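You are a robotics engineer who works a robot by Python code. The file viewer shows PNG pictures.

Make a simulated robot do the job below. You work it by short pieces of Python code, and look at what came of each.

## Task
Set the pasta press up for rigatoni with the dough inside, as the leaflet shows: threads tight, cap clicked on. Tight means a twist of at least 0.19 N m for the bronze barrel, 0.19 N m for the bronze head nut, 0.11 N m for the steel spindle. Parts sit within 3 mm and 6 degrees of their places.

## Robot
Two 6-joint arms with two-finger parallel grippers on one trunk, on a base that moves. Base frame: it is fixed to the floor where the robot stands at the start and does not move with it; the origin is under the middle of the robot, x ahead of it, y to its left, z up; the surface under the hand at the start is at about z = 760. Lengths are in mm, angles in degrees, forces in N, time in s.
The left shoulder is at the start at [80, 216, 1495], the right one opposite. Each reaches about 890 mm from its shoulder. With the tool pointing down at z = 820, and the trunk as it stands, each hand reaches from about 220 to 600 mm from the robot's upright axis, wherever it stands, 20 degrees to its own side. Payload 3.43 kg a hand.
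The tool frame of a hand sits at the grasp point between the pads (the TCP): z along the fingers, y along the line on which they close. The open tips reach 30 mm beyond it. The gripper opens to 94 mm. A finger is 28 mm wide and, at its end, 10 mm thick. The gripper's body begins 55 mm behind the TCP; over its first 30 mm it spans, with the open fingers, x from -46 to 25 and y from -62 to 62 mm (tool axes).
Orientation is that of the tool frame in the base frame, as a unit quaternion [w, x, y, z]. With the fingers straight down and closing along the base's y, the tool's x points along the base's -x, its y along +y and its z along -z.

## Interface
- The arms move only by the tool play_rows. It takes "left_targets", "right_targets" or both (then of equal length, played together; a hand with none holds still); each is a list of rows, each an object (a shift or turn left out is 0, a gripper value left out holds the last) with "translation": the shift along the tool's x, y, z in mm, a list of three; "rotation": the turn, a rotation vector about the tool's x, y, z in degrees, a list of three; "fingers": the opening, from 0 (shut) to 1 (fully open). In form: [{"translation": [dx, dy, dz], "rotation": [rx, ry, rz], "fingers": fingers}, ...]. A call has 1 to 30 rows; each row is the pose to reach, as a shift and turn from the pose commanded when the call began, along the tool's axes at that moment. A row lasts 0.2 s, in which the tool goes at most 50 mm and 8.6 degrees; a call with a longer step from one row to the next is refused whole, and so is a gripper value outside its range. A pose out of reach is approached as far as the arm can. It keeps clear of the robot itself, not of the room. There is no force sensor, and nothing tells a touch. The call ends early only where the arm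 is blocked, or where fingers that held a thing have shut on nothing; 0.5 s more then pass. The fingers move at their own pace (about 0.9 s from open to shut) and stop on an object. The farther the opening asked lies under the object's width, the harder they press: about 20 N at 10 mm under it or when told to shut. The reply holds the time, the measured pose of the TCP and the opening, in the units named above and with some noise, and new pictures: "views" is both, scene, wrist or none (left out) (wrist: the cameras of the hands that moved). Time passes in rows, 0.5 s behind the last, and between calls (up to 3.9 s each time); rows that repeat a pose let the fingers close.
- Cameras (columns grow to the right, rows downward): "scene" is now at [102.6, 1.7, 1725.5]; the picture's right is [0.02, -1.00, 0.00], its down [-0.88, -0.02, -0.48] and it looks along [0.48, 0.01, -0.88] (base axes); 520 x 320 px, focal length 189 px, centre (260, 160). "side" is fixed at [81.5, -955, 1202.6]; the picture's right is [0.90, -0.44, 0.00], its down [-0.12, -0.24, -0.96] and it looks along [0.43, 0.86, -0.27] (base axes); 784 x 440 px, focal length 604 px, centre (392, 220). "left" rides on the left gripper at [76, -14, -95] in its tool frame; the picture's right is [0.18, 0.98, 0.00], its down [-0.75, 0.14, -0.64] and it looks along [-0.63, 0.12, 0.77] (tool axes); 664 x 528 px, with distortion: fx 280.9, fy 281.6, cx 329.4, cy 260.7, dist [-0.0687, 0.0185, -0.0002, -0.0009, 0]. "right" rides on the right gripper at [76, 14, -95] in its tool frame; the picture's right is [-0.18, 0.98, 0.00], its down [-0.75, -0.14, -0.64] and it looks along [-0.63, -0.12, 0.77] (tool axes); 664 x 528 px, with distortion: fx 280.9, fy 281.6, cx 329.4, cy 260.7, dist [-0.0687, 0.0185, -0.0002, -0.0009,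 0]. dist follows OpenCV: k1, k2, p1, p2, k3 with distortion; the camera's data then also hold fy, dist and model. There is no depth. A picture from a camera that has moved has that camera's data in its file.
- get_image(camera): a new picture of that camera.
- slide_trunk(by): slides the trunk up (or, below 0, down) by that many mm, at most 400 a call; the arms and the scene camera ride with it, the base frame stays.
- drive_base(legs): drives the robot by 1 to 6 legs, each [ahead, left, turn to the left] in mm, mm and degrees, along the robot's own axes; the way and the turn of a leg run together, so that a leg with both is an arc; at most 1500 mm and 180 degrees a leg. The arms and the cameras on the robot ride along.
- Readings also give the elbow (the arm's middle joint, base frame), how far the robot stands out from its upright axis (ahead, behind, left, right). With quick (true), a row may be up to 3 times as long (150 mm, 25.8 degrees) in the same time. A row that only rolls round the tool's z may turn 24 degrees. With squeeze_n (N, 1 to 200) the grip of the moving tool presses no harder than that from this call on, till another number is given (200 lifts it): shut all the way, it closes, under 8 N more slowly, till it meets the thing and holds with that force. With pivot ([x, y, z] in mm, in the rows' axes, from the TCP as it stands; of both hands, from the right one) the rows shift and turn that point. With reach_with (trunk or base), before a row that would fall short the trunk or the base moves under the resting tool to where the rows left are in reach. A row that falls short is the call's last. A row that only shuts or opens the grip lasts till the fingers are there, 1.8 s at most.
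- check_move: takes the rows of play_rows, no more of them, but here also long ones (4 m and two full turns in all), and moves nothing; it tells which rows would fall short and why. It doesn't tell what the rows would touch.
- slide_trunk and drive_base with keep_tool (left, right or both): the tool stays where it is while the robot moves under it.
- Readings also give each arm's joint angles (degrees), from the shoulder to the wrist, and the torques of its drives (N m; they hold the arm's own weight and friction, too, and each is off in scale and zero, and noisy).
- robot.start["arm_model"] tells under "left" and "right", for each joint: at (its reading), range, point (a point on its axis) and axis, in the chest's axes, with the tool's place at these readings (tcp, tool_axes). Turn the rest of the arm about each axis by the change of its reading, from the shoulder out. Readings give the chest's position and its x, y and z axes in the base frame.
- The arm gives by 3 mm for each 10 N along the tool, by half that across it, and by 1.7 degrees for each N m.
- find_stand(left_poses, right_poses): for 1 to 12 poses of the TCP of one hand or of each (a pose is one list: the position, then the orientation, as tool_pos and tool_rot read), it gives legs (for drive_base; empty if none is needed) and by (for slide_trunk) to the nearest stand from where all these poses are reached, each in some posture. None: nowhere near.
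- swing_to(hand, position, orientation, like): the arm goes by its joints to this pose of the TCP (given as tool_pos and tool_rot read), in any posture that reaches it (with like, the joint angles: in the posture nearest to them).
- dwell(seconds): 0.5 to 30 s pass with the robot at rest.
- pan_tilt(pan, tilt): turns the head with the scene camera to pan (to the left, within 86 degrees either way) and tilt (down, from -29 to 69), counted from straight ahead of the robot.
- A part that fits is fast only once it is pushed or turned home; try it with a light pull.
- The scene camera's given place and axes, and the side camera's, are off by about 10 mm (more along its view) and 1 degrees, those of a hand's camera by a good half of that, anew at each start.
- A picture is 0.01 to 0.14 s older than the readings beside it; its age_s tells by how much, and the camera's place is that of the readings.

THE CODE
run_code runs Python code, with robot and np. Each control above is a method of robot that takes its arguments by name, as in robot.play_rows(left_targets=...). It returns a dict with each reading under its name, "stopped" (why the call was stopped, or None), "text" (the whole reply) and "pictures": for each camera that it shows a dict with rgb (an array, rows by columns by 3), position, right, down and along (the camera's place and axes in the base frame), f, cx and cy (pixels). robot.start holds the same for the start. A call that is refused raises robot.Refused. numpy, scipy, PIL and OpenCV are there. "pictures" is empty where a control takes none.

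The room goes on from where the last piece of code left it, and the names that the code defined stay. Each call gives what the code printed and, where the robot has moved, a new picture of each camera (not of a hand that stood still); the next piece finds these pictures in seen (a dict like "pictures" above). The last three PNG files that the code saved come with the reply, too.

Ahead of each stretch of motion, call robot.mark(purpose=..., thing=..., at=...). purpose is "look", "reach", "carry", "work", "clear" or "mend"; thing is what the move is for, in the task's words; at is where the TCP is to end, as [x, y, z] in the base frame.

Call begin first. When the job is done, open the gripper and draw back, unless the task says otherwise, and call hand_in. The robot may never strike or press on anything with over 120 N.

Request:
begin()

```text
The code runs in /workdir/runs/start0.
clock: 0.0
left_tool_pos: [482.2, 345.1, 1027.8]
left_tool_rot: [0.0, 0.0, 1.0, 0.0]
left_gripper_width: 93.9
left_joint angles: [17.8, 12.3, 0.0, 99.6, 0.0, -111.9, -17.8]
left_joint torques: [0.41, 11.55, 0.37, 6.37, 0.15, -0.02, -0.05]
left_elbow: [190.3, 250.5, 1149.1]
right_tool_pos: [445.3, -115.2, 1026.7]
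right_tool_rot: [0.0, 0.0, 1.0, 0.0]
right_gripper_width: 94.0
right_joint angles: [-15.3, 5.9, 0.0, 108.0, 0.0, -113.9, 15.3]
right_joint torques: [1.08, 10.57, -0.04, 7.31, -0.1, -0.1, -0.03]
right_elbow: [151.3, -194.0, 1136.2]
trunk travel left (down, up): [-826.0, 14.0]
robot x, y, heading: [0.3, -4.1, -0.1]
stands out: [530.0, 332.0, 407.0, 304.0]
chest position: [0.3, -0.4, 1494.8]
chest axes: [[1.0, 0.0, -0.0002], [0.0, 1.0, 0.0], [0.0002, 0.0, 1.0]]
head pan, tilt: [1.3, 61.4]
at 0 s; pictures: scene, right, left, side
```

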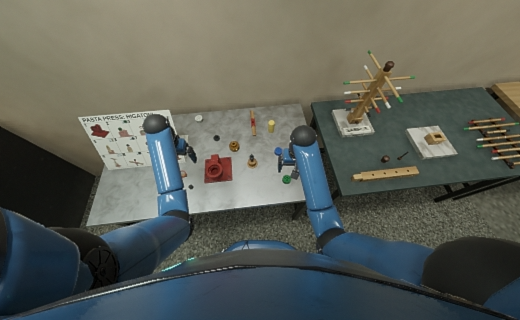

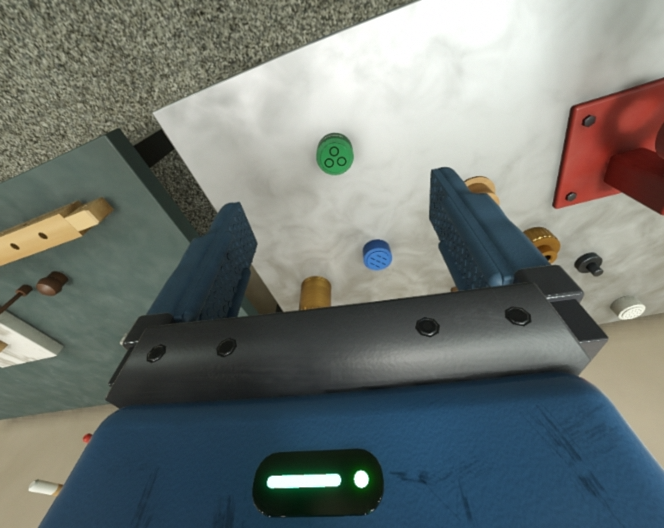

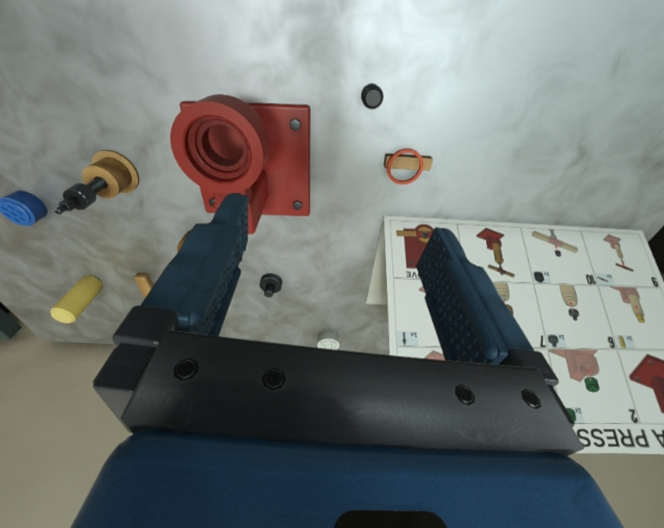

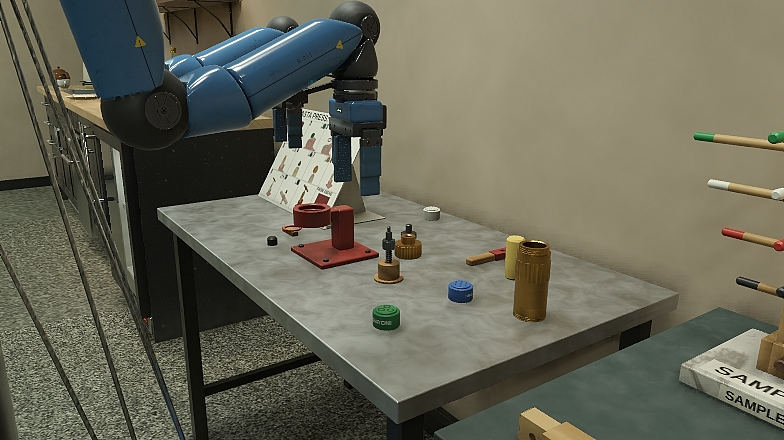

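```python
import numpy as np, cv2
from PIL import Image
print(robot.start.keys())
for k,v in robot.start['pictures'].items():
    print(k, {a:(b if a!='rgb' else b.shape) for a,b in v.items()})
print(robot.start['arm_model'])
def crop(p,box,s,name,rot=False):
    im=Image.fromarray(p['rgb'] if isinstance(p,dict) else p).crop(box)
    im=im.resize((int(im.width*s),int(im.height*s)),Image.LANCZOS)
    if rot: im=im.rotate(180)
    im.save(name)
P=robot.start['pictures']
crop(P['left'],(360,200,664,470),4,'a.png',True)
crop(P['scene'],(60,90,320,230),5,'b.png')
crop(P['side'],(240,90,580,340),4,'c.png')
print([m for m in dir(robot) if not m.startswith('_')])
```

```text
dict_keys(['stopped', 'text', 'clock', 'left_tool_pos', 'left_tool_rot', 'left_gripper_width', 'left_joint angles', 'left_joint torques', 'left_elbow', 'right_tool_pos', 'right_tool_rot', 'right_gripper_width', 'right_joint angles', 'right_joint torques', 'right_elbow', 'trunk travel left (down, up)', 'robot x, y, heading', 'stands out', 'chest position', 'chest axes', 'head pan, tilt', 'pictures', 'arm_model'])
scene {'position': array([1.0260e+02, 1.7000e+00, 1.7255e+03]), 'right': array([ 0.0222, -0.9998,  0.    ]), 'down': array([-0.8777, -0.0195, -0.4788]), 'along': array([ 0.4787,  0.0106, -0.8779]), 'f': 189.1, 'cx': 260.0, 'cy': 160.0, 'age_s': 0.122, 'rgb': (320, 520, 3)}
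right {'position': array([ 370. , -100.7, 1122.1]), 'right': array([ 1.845e-01,  9.828e-01, -9.000e-04]), 'down': array([ 0.7542, -0.141 ,  0.6414]), 'along': array([ 0.6303, -0.1189, -0.7672]), 'f': 280.9, 'cx': 329.4, 'cy': 260.7, 'fy': 281.6, 'dist': array([-0.0687,  0.0185, -0.0002, -0.0009,  0.    ]), 'model': 'radial', 'age_s': 0.115, 'rgb': (528, 664, 3)}
left {'position': array([ 405.5,  329.3, 1122.3]), 'right': array([-0.1844,  0.9828, -0.0013]), 'down': array([0.7531, 0.1421, 0.6424]), 'along': array([ 0.6315,  0.1175, -0.7664]), 'f': 280.9, 'cx': 329.4, 'cy': 260.7, 'fy': 281.6, 'dist': array([-0.0687,  0.0185, -0.0002, -0.0009,  0.    ]), 'model': 'radial', 'age_s': 0.137, 'rgb': (528, 664, 3)}
side {'position': array([  81.5, -955. , 1202.6]), 'right': array([ 0.8967, -0.4426,  0.    ]), 'down': array([-0.1184, -0.24  , -0.9635]), 'along': array([ 0.4264,  0.864 , -0.2676]), 'f': 604.4, 'cx': 392.0, 'cy': 220.0, 'age_s': 0.131, 'rgb': (440, 784, 3)}
{'left': {'at': [17.82, 12.33, 0.0, 99.6, 0.0, -111.93, -17.82], 'range': [[-107.0, 107.0], [-66.0, 124.0], [0.0, 0.0], [2.0, 147.0], [-164.0, 164.0], [-115.0, 115.0], [-172.0, 172.0]], 'point': [[79.7, 215.6, 102.1], [79.7, 215.6, 0.2], [101.8, 222.7, -106.0], [187.9, 250.3, -345.9], [290.8, 283.4, -342.3], [481.5, 344.7, -261.6], [481.5, 344.7, -331.6]], 'axis': [[-0.0002, 0.0, 1.0], [0.306, -0.952, 0.0], [0.0, 0.0, 0.0], [0.306, -0.952, 0.0], [-0.8831, -0.2838, -0.3736], [0.306, -0.952, 0.0], [-0.0001, -0.0001, 1.0]], 'slides': [False, False, False, False, False, False, False], 'tcp': [481.5, 344.7, -466.6], 'tool_axes': [[-1.0, 0.0, -0.0001], [0.0, 1.0, 0.0001], [0.0001, 0.0001, -1.0]]}, 'right': {'at': [-15.31, 5.91, 0.0, 107.98, 0.0, -113.9, 15.31], 'range': [[-107.0, 107.0], [-66.0, 124.0], [0.0, 0.0], [2.0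, 147.0], [-164.0, 164.0], [-115.0, 115.0], [-172.0, 172.0]], 'point': [[79.7, -215.7, 102.1], [79.7, -215.7, 0.2], [90.5, -212.7, -107.9], [151.3, -196.1, -356.5], [255.4, -167.6, -349.1], [445.8, -115.5, -261.6], [445.8, -115.5, -331.6]], 'axis': [[0.0002, 0.0, -1.0], [0.264, -0.9645, 0.0], [0.0, 0.0, 0.0], [0.264, -0.9645, 0.0], [0.8818, 0.2414, 0.4052], [0.264, -0.9645, 0.0001], [0.0002, 0.0, -1.0]], 'slides': [False, False, False, False, False, False, False], 'tcp': [445.8, -115.5, -466.6], 'tool_axes': [[-1.0, 0.0, -0.0002], [0.0, 1.0, 0.0], [0.0002, 0.0, -1.0]]}}
['Refused', 'start']
at 0 s; pictures: a.png, b.png, c.png
```

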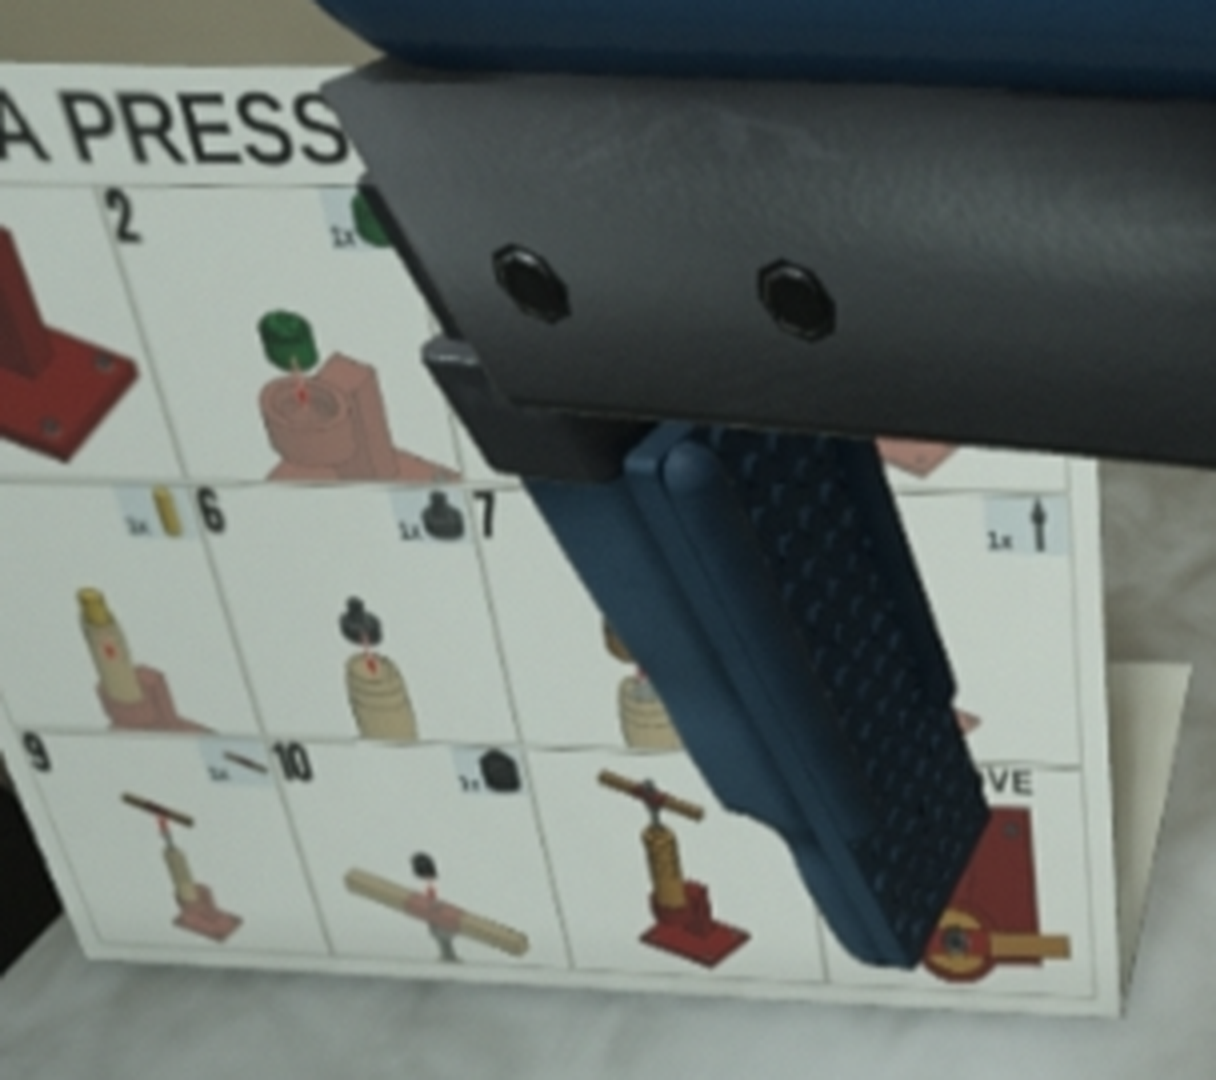

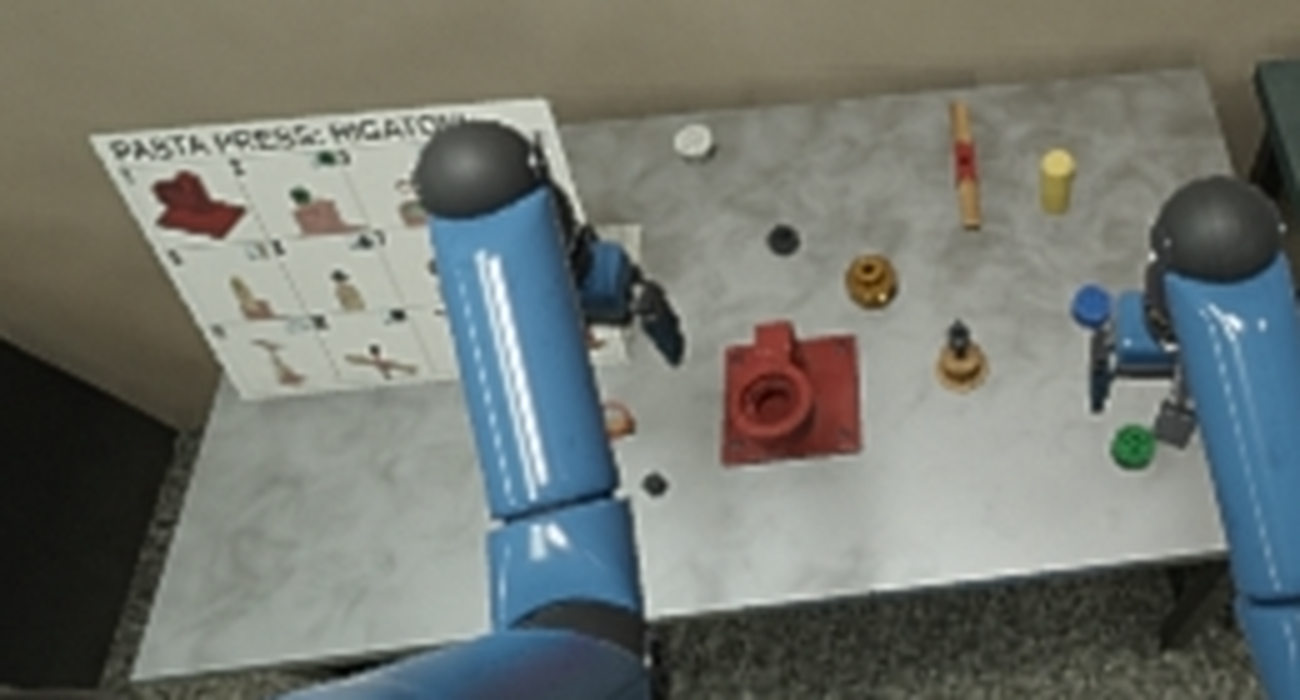

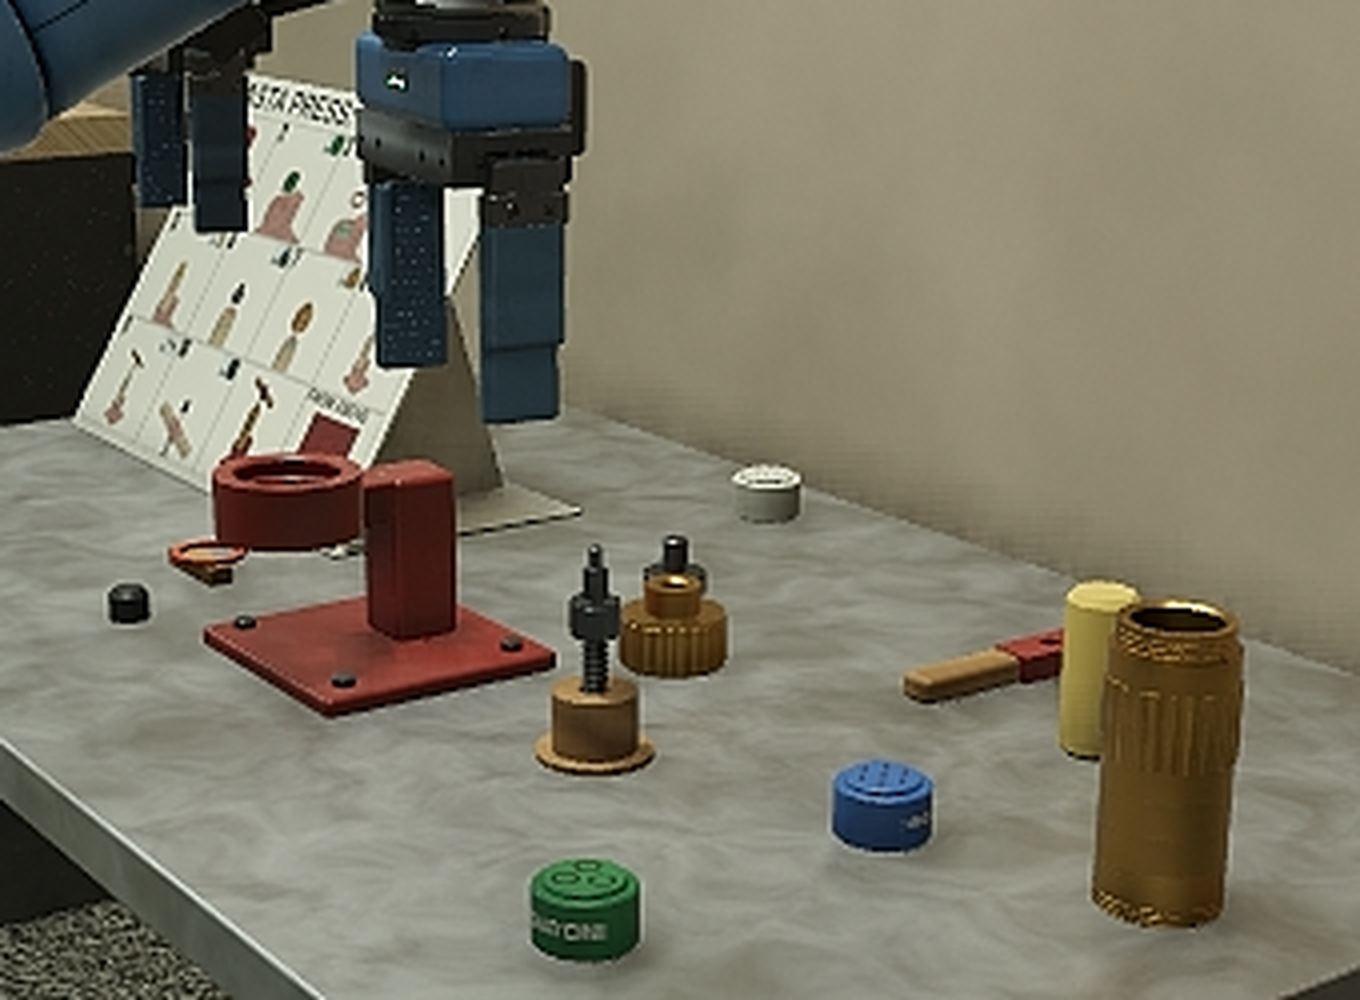

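```python
from scipy.spatial.transform import Rotation as Rot
from scipy.optimize import least_squares
np.set_printoptions(precision=2,suppress=True,linewidth=160)
def K_(p): return np.array([[p['f'],0,p['cx']],[0,p.get('fy',p['f']),p['cy']],[0,0,1.]])
def D_(p): return np.array(p.get('dist',np.zeros(5)),float)
def Rc(p): return np.stack([p['right'],p['down'],p['along']],1)
def ray(p,uv):
    n=cv2.undistortPointsIter(np.array(uv,float).reshape(-1,1,2),K_(p),D_(p),None,None,(3,100,1e-9)).reshape(-1,2)
    d=np.c_[n,np.ones(len(n))]@Rc(p).T
    d/=np.linalg.norm(d,axis=1)[:,None]
    return d if np.ndim(uv)>1 else d[0]
def proj(p,X):
    X=np.array(X,float); Y=(X.reshape(-1,3)-p['position'])@Rc(p)
    uv=cv2.projectPoints(Y,np.zeros(3),np.zeros(3),K_(p),D_(p))[0].reshape(-1,2)
    return uv if X.ndim>1 else uv[0]
def onz(p,uv,z):
    d=ray(p,uv); o=np.array(p['position'])
    return o+d*((z-o[2])/d[...,2])[...,None] if np.ndim(uv)>1 else o+d*(z-o[2])/d[2]
def tri(obs):
    A=np.zeros((3,3));b=np.zeros(3)
    for p,uv in obs:
        d=ray(p,uv);M=np.eye(3)-np.outer(d,d);A+=M;b+=M@p['position']
    X=np.linalg.solve(A,b)
    return X,[np.round(proj(p,X)-uv,1) for p,uv in obs]
r=robot.get_image(camera='side')
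print(r.keys(), r['text'])
def avg(cam,n=6):
    L=[robot.get_image(camera=cam)['pictures'][cam] for i in range(n)]
    p=dict(L[-1]); p['rgb']=np.mean([l['rgb'] for l in L],0).round().astype(np.uint8)
    for k in ('position','right','down','along'): p[k]=np.mean([l[k] for l in L],0)
    return p
A0={c:avg(c,4) for c in ('side','left','right','scene')}
print(robot.get_image(camera='side')['text'])
crop(A0['left'],(0,60,450,360),3,'a.png')
crop(A0['right'],(280,60,664,340),3.5,'b.png')
crop(A0['side'],(250,100,400,280),7,'c.png')
```

```text
dict_keys(['stopped', 'text', 'taken', 'pictures']) taken
taken
at 0 s; pictures: a.png, b.png, c.png
```

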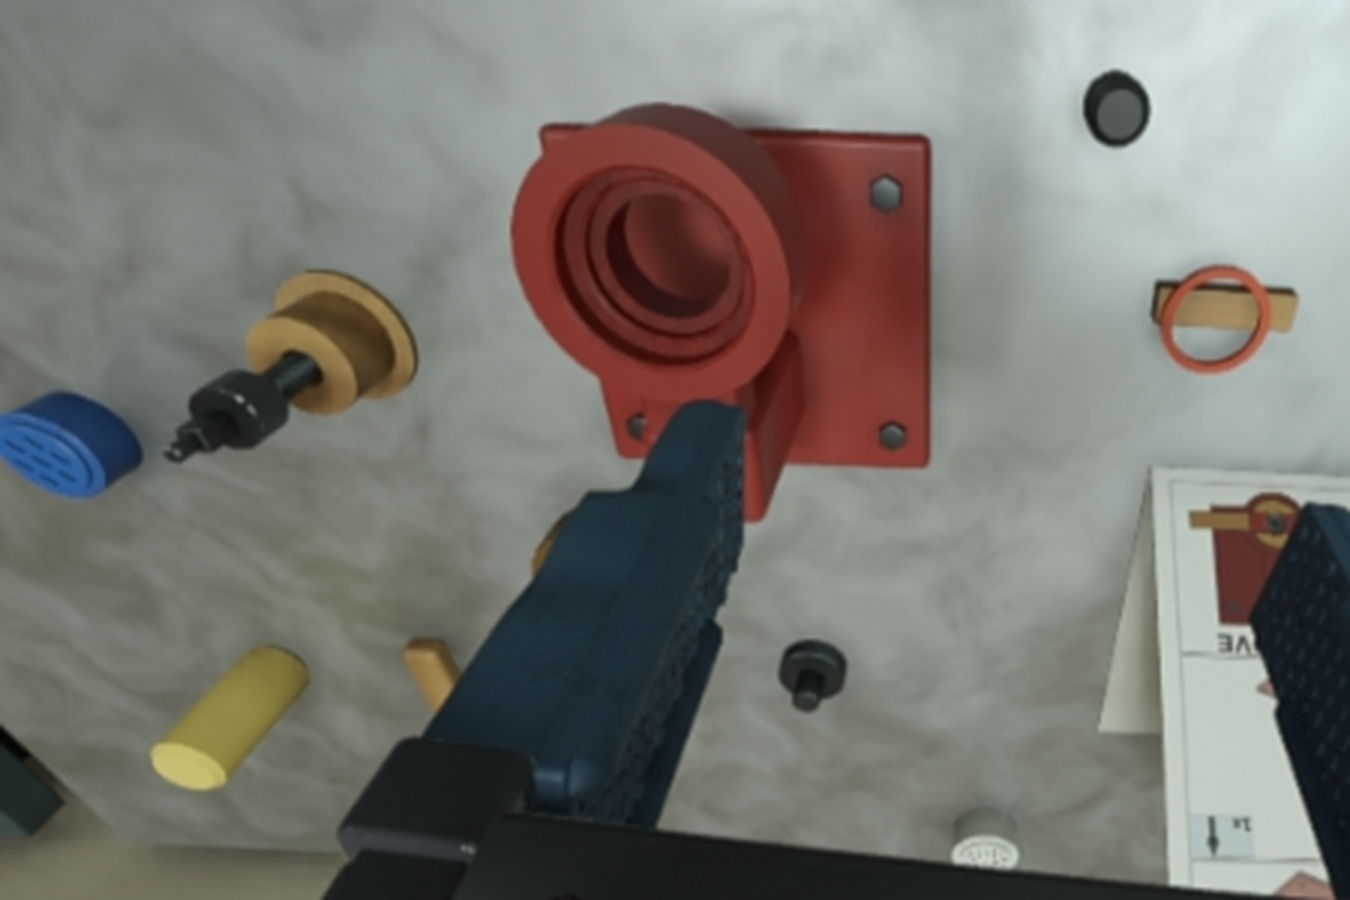

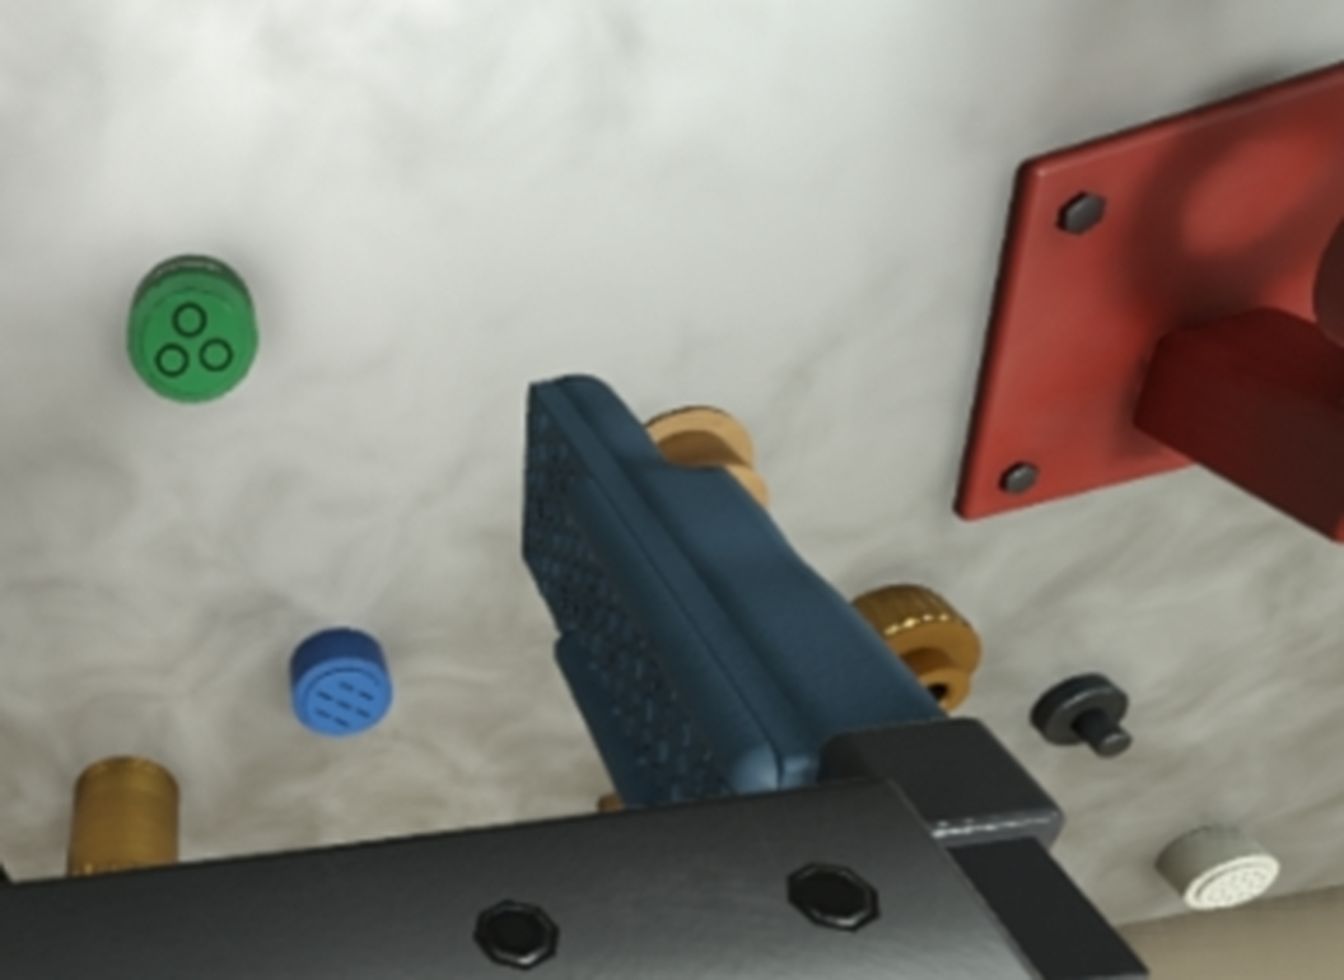

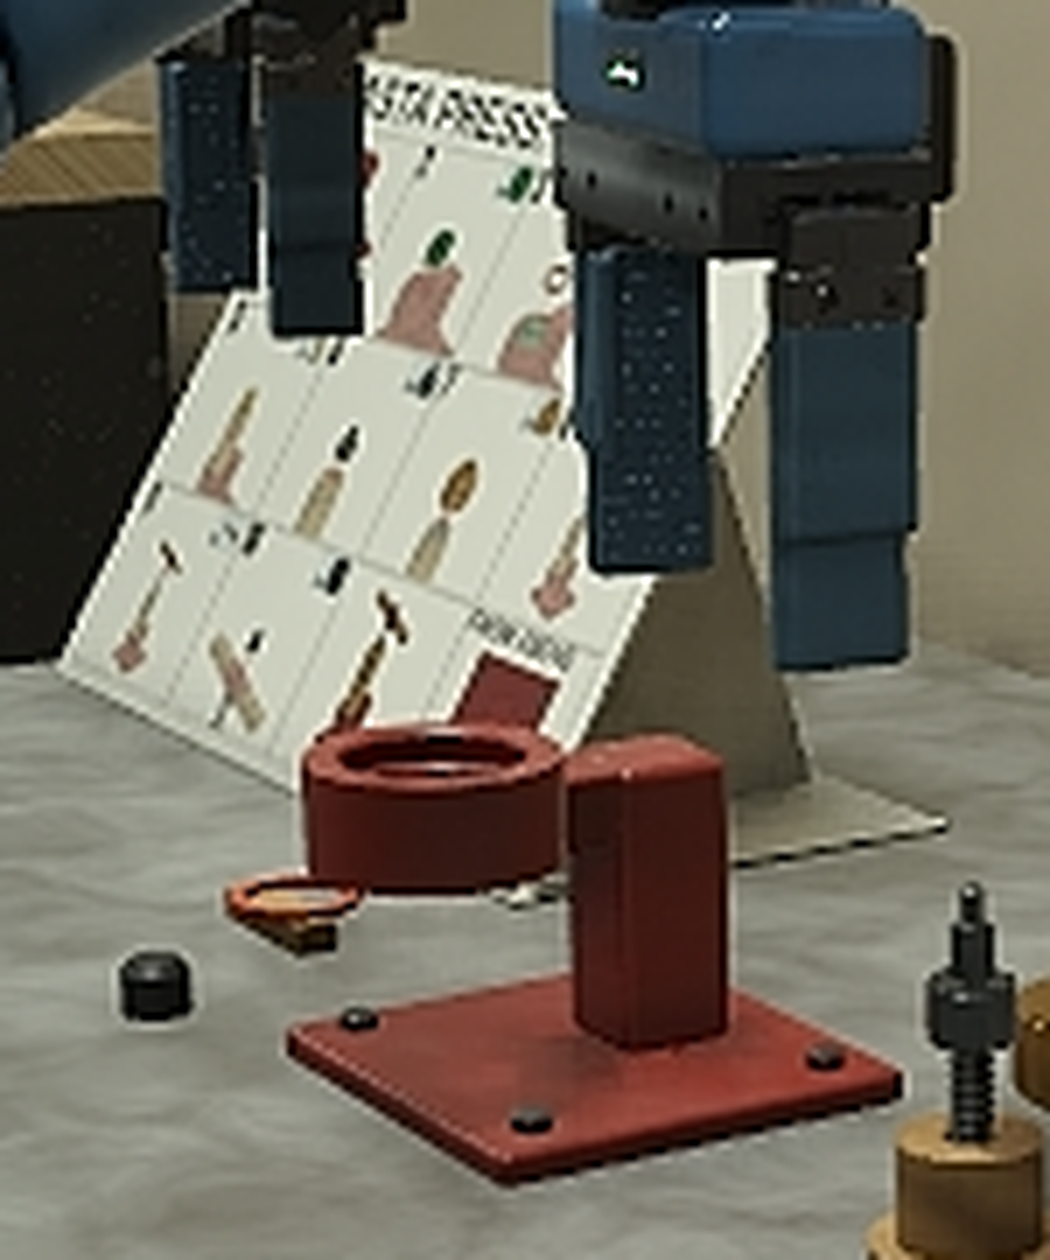

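```python
L,R_,S,C=A0['left'],A0['right'],A0['side'],A0['scene']
pts={
'NL':[(L,(295,124.7)),(S,(301.1,245)),(C,(207.2,179))],
'NR':[(R_,(589.1,120.9)),(S,(326,259.3)),(C,(229.2,177.4))],
'FR':[(R_,(571.1,196.6)),(L,(213.5,201.7)),(S,(367.9,250.4)),(C,(228.6,160))],
'pistontop':[(L,(269,293)),(R_,(598,272)),(S,(408.8,224.8))],
'whitetop':[(L,(328.3,345)),(R_,(632,312)),(S,(431.7,209.2)),(C,(198.6,118))],
'bluetop':[(L,(15,211.5)),(R_,(378,259.5)),(S,(460.7,283.6)),(C,(278.4,150.5))],
'greentop':[(R_,(335,158)),(S,(386.2,309.5)),(C,(286.6,179))],
'spindletop':[(L,(57.5,211.3)),(S,(388.7,226.5))],
'socket':[(L,(216.5,146.7)),(S,(312,207.7)),(C,(214.2,170.6))],
'captop':[(L,(373,98)),(S,(272.2,238.2)),(C,(191,186.6))],
'ring':[(L,(405.3,166.3)),(S,(291.8,227.6))],
'doughtop':[(L,(63,315)),(S,(515.5,238.8)),(C,(271.6,122.6))],
'nuttop':[(S,(408.3,235.8)),(C,(234,143.8)),(R_,(547,257.5))],
'handle':[(S,(503,249.5)),(C,(253,122))],
'leafBR':[(L,(384.3,216)),(C,(185,162))],
'leafBL':[(L,(642,230.5)),(C,(108.5,170)),(S,(258.5,195))],
}
for k,v in pts.items(): print(k,*tri(v))
print(onz(S,(529.5,316),760),onz(R_,(316,286),760))
for uv in [(78,117),(169,110)]: print(ray(C,uv))
```

```text
NL [487.27 302.05 783.42] [array([-2.8, -7.6]), array([ 6. , -1.1]), array([-1.6,  1.1])]
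NR [494.87 177.44 787.98] [array([-0.1, -0.2]), array([ 3.7, -1.7]), array([-0.4,  1.5])]
FR [605.1  201.12 780.97] [array([1.5, 3.8]), array([-4.7, -5.9]), array([ 5. , -0.2]), array([-1.8,  1.3])]
pistontop [748.81 291.29 797.82] [array([-0.5, -5.1]), array([5.5, 2.2]), array([2.4, 0.1])]
whitetop [889.43 414.44 794.69] [array([-1.5, -2.3]), array([3.8, 4.3]), array([ 4. , -0.8]), array([-1. ,  2.1])]
bluetop [665.67 -79.66 790.52] [array([-6.5, -4.7]), array([-0.3,  5.9]), array([5.2, 0.2]), array([-2.1,  1.7])]
greentop [ 488.25 -122.58  795.37] [array([-5.1,  2.8]), array([ 3.6, -2.3]), array([-1.5,  1.7])]
spindletop [589.14  78.71 873.91] [array([ 2. , -5.6]), array([ 2.1, -2.2])]
socket [493.22 244.29 881.46] [array([-5.9, -6.6]), array([ 4.7, -0.3]), array([-1.7,  0.9])]
captop [443.26 381.11 782.96] [array([-1.8, -9.7]), array([ 6.2, -0.8]), array([-1.7,  0.9])]
ring [506.32 446.53 784.88] [array([ 4. , -8.1]), array([ 4. , -1.2])]
doughtop [822.28 -38.22 848.56] [array([-5.4, -1. ]), array([ 6.4, -2. ]), array([-2.1,  1.6])]
nuttop [683.33 167.15 816.61] [array([ 3.2, -1.6]), array([-0.8,  2.6]), array([-0.7,  4.9])]
handle [869.16  66.69 791.43] [array([ 4.6, -3.3]), array([-0.6,  1.9])]
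leafBR [618.55 458.05 734.51] [array([-0. ,  0.6]), array([0. , 0.1])]
leafBL [529.41 847.84 780.94] [array([ 6.8, -4.3]), array([-0.2,  1.1]), array([ 4.8, -0.8])]
[ 725.02 -191.95  760.  ] [ 721.8  -191.79  760.  ]
[ 0.47  0.69 -0.55]
[ 0.61  0.44 -0.66]
at 0 s; pictures: none, as the robot has not moved
```

```python
for i in range(5):
    p=robot.get_image(camera='left')['pictures']['left']; print(p['position'].tolist(),p['along'].tolist(),p['right'].tolist())
AM=robot.start['arm_model']
def fk(hand,q):
    m=AM[hand]; p=np.array(m['tcp'],float); R=np.array(m['tool_axes'],float).T
    el=np.array(m['point'][3],float)
    for j in range(6,-1,-1):
        ax=np.array(m['axis'][j],float)
        if np.linalg.norm(ax)<.5: continue
        Q=Rot.from_rotvec(ax/np.linalg.norm(ax)*np.radians(q[j]-m['at'][j])).as_matrix(); o=np.array(m['point'][j])
        p=o+Q@(p-o); R=Q@R
        if j<3: el=o+Q@(el-o)
    return p,R,el
R0=np.diag([-1.,1,-1])
def Rz(a): return Rot.from_euler('z',a,degrees=True).as_matrix()
def Ry(a): return Rot.from_euler('y',a,degrees=True).as_matrix()
def down(yaw,pitch=0): return Rz(yaw)@Ry(-pitch)@R0   # pitch>0: fingers lean away from the camera side
def ik(hand,pos,R,base=(0,0,0),cz=1495,q0=None):
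    B=Rz(base[2]); pl=B.T@(np.array(pos,float)-[base[0],base[1],cz]); Rl=B.T@R
    idx=[0,1,3,4,5,6]
    def f(x):
        q=np.zeros(7);q[idx]=x;p,Rr,_=fk(hand,q)
        return np.r_[p-pl,200*Rot.from_matrix(Rr@Rl.T).as_rotvec()]
    x0=np.array(AM[hand]['at'] if q0 is None else q0,float)[idx]
    s=least_squares(f,x0,bounds=([-200,-100,-3,-300,-170,-400],[200,170,170,300,170,400]))
    q=np.zeros(7);q[idx]=s.x
    rg=np.array(AM[hand]['range']); ok=np.all(q>=rg[:,0]-1e-6)&np.all(q<=rg[:,1]+1e-6)&(np.linalg.norm(s.fun)<1)
    return ok,q.round(0),round(np.linalg.norm(s.fun),1),(B@fk(hand,q)[2]+[base[0],base[1],cz]).round(0)
print(down(0,30)[:,2])
print('table edge',onz(C,(87,226),765),onz(C,(305,200),765),onz(R_,(154,112),765),onz(R_,(420,0),765),onz(S,(397,402),765),onz(S,(158,208),765),onz(S,(678,293),765))
print('other table',onz(R_,(119,129),765),onz(C,(342,195),765))
print('leaf top R',tri([(C,(169,110)),(S,(372,119))]))
print('leaf 2',tri([(C,(107.4,123.4)),(S,(311,123)),(L,(664-122/4,470-213/4))]))
for z in (900,1000,1060,1100,1140):
    print(z,ik('right',(492,242,z),down(45),cz=1350 if z<1000 else 1500),ik('left',(492,242,z),down(0),cz=1505))
```

```text
[405.5, 329.3, 1122.3] [0.6315, 0.1175, -0.7664] [-0.1844, 0.9828, -0.0013]
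[405.5, 329.3, 1122.3] [0.6315, 0.1175, -0.7664] [-0.1844, 0.9828, -0.0013]
[405.5, 329.3, 1122.3] [0.6315, 0.1175, -0.7664] [-0.1844, 0.9828, -0.0013]
[405.5, 329.3, 1122.3] [0.6315, 0.1175, -0.7664] [-0.1844, 0.9828, -0.0013]
[405.5, 329.3, 1122.3] [0.6315, 0.1175, -0.7664] [-0.1844, 0.9828, -0.0013]
[ 0.5   0.   -0.87]
table edge [242.36 845.89 765.  ] [ 395.23 -225.33  765.  ] [ 400.79 -317.46  765.  ] [358.86  -9.91 765.  ] [ 393.9  -336.68  765.  ] [225.18 876.84 765.  ] [1034.73 -242.05  765.  ]
other table [ 408.8  -371.43  765.  ] [ 426.45 -422.2   765.  ]
leaf top R (array([ 727.18,  452.17, 1043.59]), [array([-0.5,  1.7]), array([ 2.7, -1.8])])
leaf 2 (array([ 669.95,  749.48, 1004.9 ]), [array([0.2, 1.9]), array([ 3.9, -1.1]), array([7.5, 1.3])])
900 (np.True_, array([-48.,  49.,   0.,  41.,   0., -90.,   3.]), np.float64(0.0), array([ 279.,    6., 1141.])) (np.True_, array([  4.,  10.,   0.,  78.,   0., -88.,  -4.]), np.float64(0.0), array([ 177.,  222., 1154.]))
1000 (np.True_, array([-48.,  56.,   0.,  18.,   0., -74.,   3.]), np.float64(0.0), array([ 294.,   22., 1327.])) (np.True_, array([   4.,   10.,    0.,   96.,    0., -106.,   -4.]), np.float64(0.0), array([ 177.,  222., 1154.]))
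1060 (np.True_, array([-48.,  49.,   0.,  43.,   0., -92.,   3.]), np.float64(0.0), array([ 279.,    5., 1290.])) (np.False_, array([   4.,   12.,    0.,  104.,    0., -116.,   -4.]), np.float64(0.0), array([ 191.,  223., 1158.]))
1100 (np.True_, array([ -48.,   49.,    0.,   51.,    0., -100.,    3.]), np.float64(0.0), array([ 278.,    5., 1289.])) (np.False_, array([   4.,   14.,    0.,  108.,    0., -123.,   -4.]), np.float64(0.0), array([ 206.,  224., 1164.]))
1140 (np.True_, array([ -48.,   50.,    0.,   56.,    0., -106.,    3.]), np.float64(0.0), array([ 281.,    7., 1294.])) (np.False_, array([   4.,   18.,    0.,  112.,    0., -130.,   -4.]), np.float64(0.0), array([ 224.,  225., 1171.]))
at 0 s; pictures: none, as the robot has not moved
```

```python
def q2R(q): return Rot.from_quat([q[1],q[2],q[3],q[0]]).as_matrix()
def R2q(R):
    q=Rot.from_matrix(R).as_quat(); return [q[3],q[0],q[1],q[2]]
last=robot.start
cmd={h:[np.array(AM[h]['tcp'])+[0,0,1494.8],R0.copy()] for h in ('left','right')}
def meas(h,r=None):
    r=r or last
    return np.array(r[h+'_tool_pos'],float),q2R(r[h+'_tool_rot'])
def plan(h,wps,v=42,w=8,blend=40,acc=16,nmin=2):
    """wps: list of (pos,R). smooth path from cmd; returns list of poses, one per row"""
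    ps=[cmd[h][0]]+[np.array(a[0],float) for a in wps]; Rs=[cmd[h][1]]+[a[1] for a in wps]
    Pp=[ps[0]];Q=[Rot.from_matrix(Rs[0]).as_quat()]
    for i in range(len(ps)-1):
        rv=Rot.from_matrix(Rs[i+1]@Rs[i].T).as_rotvec()
        n=max(int(max(np.linalg.norm(ps[i+1]-ps[i]),np.degrees(np.linalg.norm(rv))*v/w)*2),4)
        k0=len(Pp)-1
        for t in np.arange(1,n+1)/n:
            Pp.append(ps[i]+t*(ps[i+1]-ps[i])); q=(Rot.from_rotvec(rv*t)*Rot.from_matrix(Rs[i])).as_quat()
            Q.append(q if q@Q[-1]>0 else -q)
        if i==0: knots=[0]
        knots.append(len(Pp)-1)
    X=np.c_[np.array(Pp),np.array(Q)]; Y=X.copy()
    for j in range(1,len(knots)-1):
        k=knots[j]; m=int(min(blend*2,(k-knots[j-1])/2,(knots[j+1]-k)/2))
        if m<1: continue
        for i in range(-m,m+1):
            t=(i+m)/(2*m); Y[k+i]=(1-t)**2*X[k-m]+2*t*(1-t)*X[k]+t*t*X[k+m]
    RR=Rot.from_quat(Y[:,3:])
    ds=np.maximum(np.linalg.norm(np.diff(Y[:,:3],axis=0),axis=1),np.degrees((RR[1:]*RR[:-1].inv()).magnitude())*v/w)
    s=np.r_[0,np.cumsum(ds)]; T=s[-1]
    n=nmin
    while True:
        k=np.arange(n); st=np.minimum(v,np.minimum(acc*(k+.7),acc*.75*(n-k-.4)))
        if st.sum()>=T: break
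        n+=1
    ss=np.cumsum(st)*T/st.sum() if T>1e-9 else np.zeros(n)
    Z=np.stack([np.interp(ss,s,Y[:,i]) for i in range(7)],1)
    out=[(z[:3],Rot.from_quat(z[3:]).as_matrix()) for z in Z]; out[-1]=(ps[-1],Rs[-1])
    return out
def rows(h,poses,f=None):
    p0,Ra=cmd[h]; o=[]
    for i,(p,R) in enumerate(poses):
        d={'translation':(Ra.T@(p-p0)).round(3).tolist(),'rotation':np.degrees(Rot.from_matrix(Ra.T@R).as_rotvec()).round(3).tolist()}
        fi=f[i] if isinstance(f,(list,np.ndarray)) else f
        if fi is not None: d['fingers']=float(np.clip(fi/94,0,1))
        o.append(d)
    return o
def yawof(R): return np.degrees(np.arctan2(-R[0,1],R[1,1]))
LOG=[]
def show(h):
    p,R=meas(h)
    print(h,'t',last['clock'],'pos',p,'err',p-cmd[h][0],'rot err',np.degrees(Rot.from_matrix(R@cmd[h][1].T).as_rotvec()),'yaw %.1f'%yawof(R),'w',last[h+'_gripper_width'],'\n   q',last[h+'_joint angles'],'tq',last[h+'_joint torques'],'chest',last['chest position'],'STOP' if last['stopped'] else '',last['stopped'] or '')
def play(d,quiet=False,**kw):
    """d: hand -> (poses, fingers)"""
    global last
    n=max(len(a[0]) for a in d.values())
    d={h:(list(a[0])+[a[0][-1]]*(n-len(a[0])),(list(a[1])+[a[1][-1]]*(n-len(a[1])) if isinstance(a[1],(list,np.ndarray)) else [a[1]]*n)) for h,a in d.items()}
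    for i in range(0,n,30):
        last=robot.play_rows(**{h+'_targets':rows(h,a[0][i:i+30],a[1][i:i+30]) for h,a in d.items()},**kw)
        for h,a in d.items():
            e=a[0][i:i+30][-1]; cmd[h]=[np.array(e[0],float),e[1].copy()]
        LOG.append(({h:(cmd[h][0].copy(),cmd[h][1].copy()) for h in cmd},{k:v for k,v in last.items() if k!='pictures'}))
        if last['stopped']:
            for h in d: show(h)
            print(last['text']); raise RuntimeError('stopped')
    if not quiet:
        for h in d: show(h)
    return last
def go(h,wps,f=None,quiet=False,pk={},**kw): return play({h:(plan(h,wps,**pk),f)},quiet,**kw)
def chk(h,wps): print(robot.check_move(**{h+'_targets':rows(h,[(np.array(a[0],float),a[1]) for a in wps])})['text'])
V={}
def snap(name,cam,n=3):
    p=avg(cam,n)
    if cam in cmd: p['tool']=meas(cam); p['cmd']=(cmd[cam][0].copy(),cmd[cam][1].copy()); p['w']=last[cam+'_gripper_width']
    p['cam']=cam; p['tools']={h:meas(h) for h in cmd}; V[name]=p; return p
for nm,c in (('L0','left'),('R0','right'),('S0','side'),('C0','scene')):
    p=A0[c]; p['cam']=c; p['tools']={h:meas(h) for h in cmd}; V[nm]=p
    if c in cmd: p['tool']=meas(c); p['cmd']=(cmd[c][0].copy(),cmd[c][1].copy())
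tgt=(510,510,1020)
chk('left',[(tgt,down(0,30))])
robot.mark(purpose='look',thing='leaflet',at=list(tgt))
go('left',[(tgt,down(0,30))])
p=snap('L1','left',5)
crop(p,(180,0,664,380),3,'a.png',True)
```

```text
every row is in reach
left t 1.8 pos [ 510.5  511.2 1020.7] err [0.5 1.2 0.7] rot err [0.19 0.09 0.17] yaw 0.2 w 93.9 
   q [41.8, 14.2, 0.0, 90.7, 19.4, -82.0, -40.5] tq [0.17, 12.2, 0.27, 7.18, 0.41, 0.54, -0.03] chest [0.3, -0.2, 1494.8]
at 2 s; pictures: scene, left, side, a.png
```

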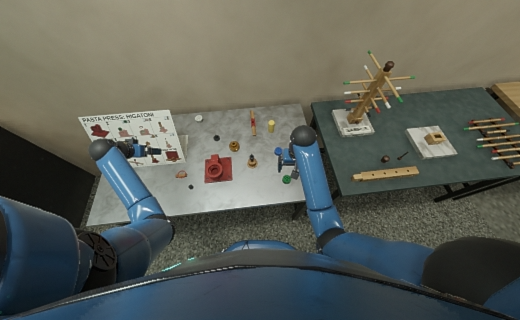

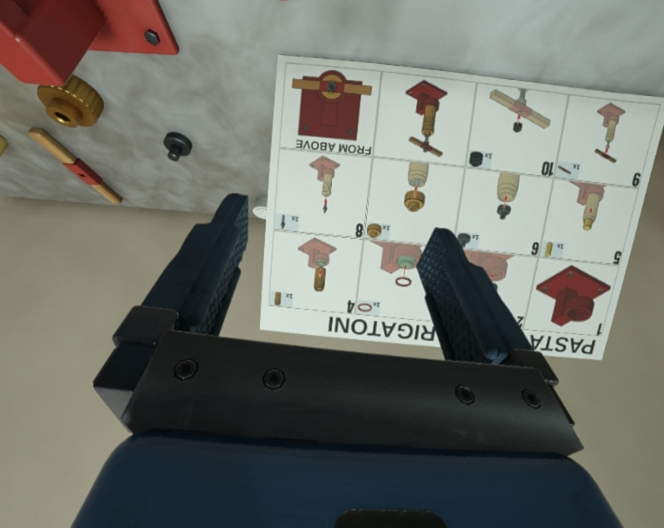

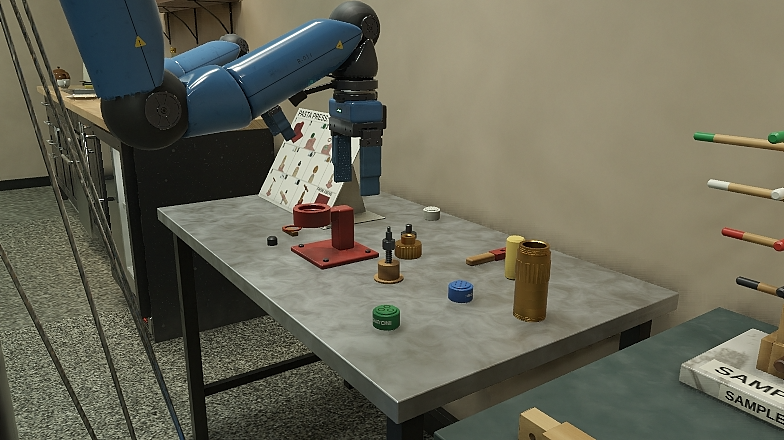

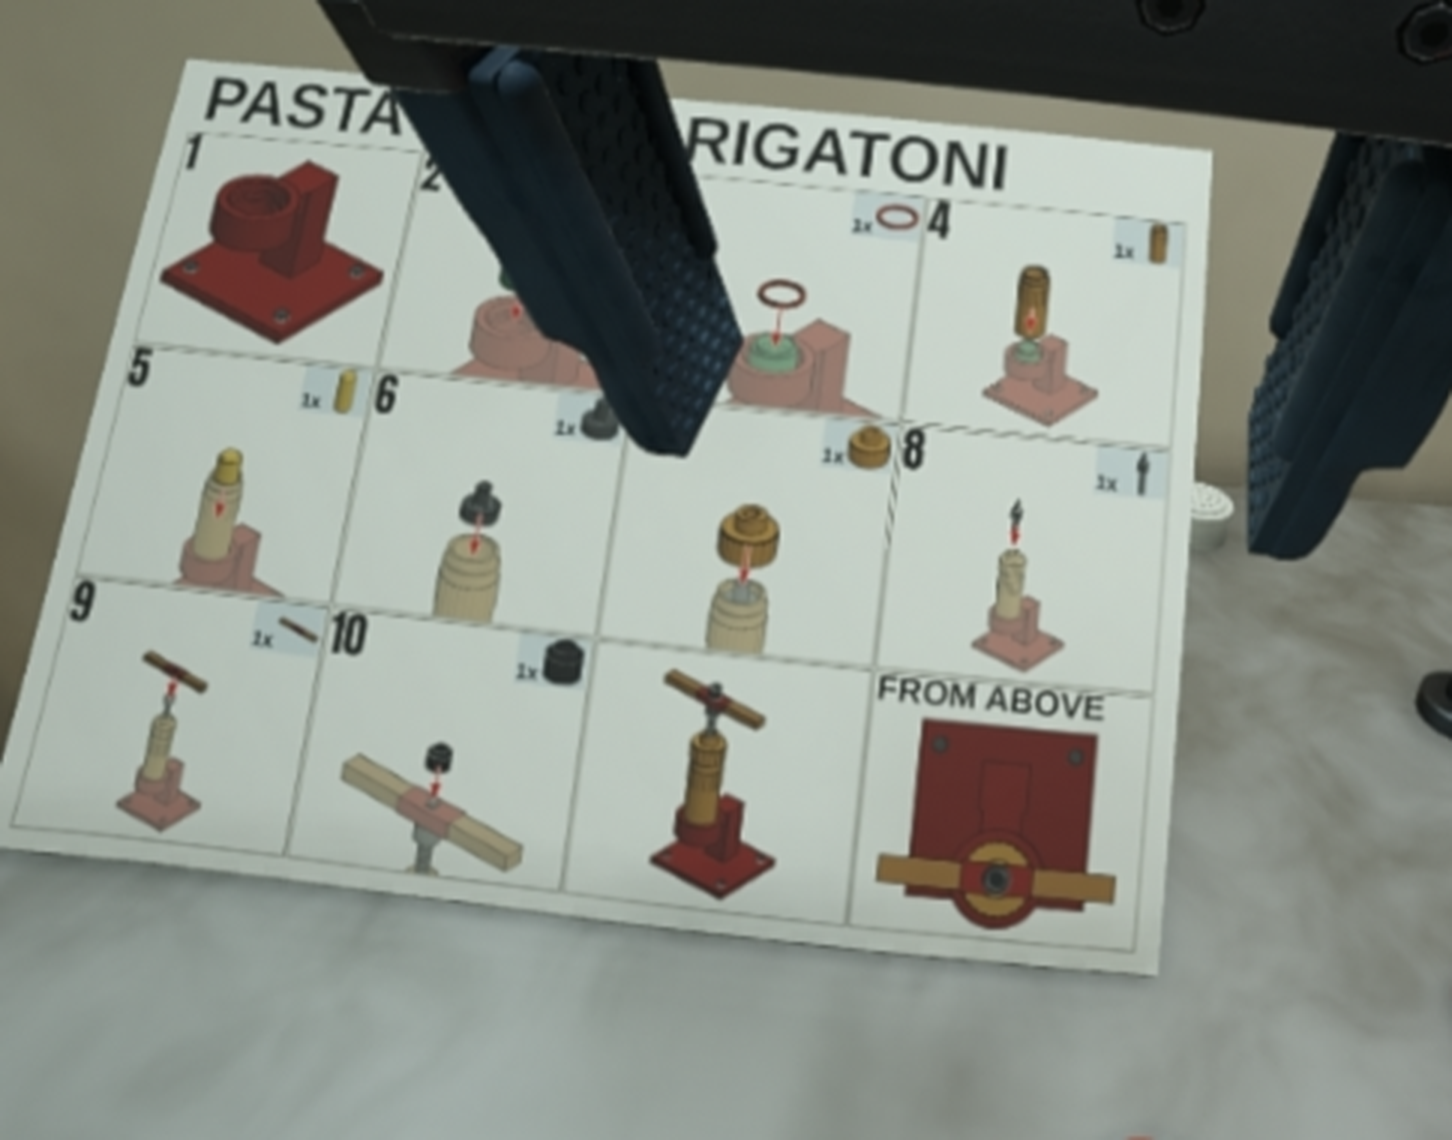

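```python
p=snap('L1','left',12)
crop(p,(262,145,460,322),7,'a.png',True)
crop(p,(275,60,570,175),5,'b.png',True)
s=snap('S1','side',12); snap('C1','scene',6)
crop(s,(360,210,560,335),7.5,'c.png')
```

```text
at 2 s; pictures: a.png, b.png, c.png
```

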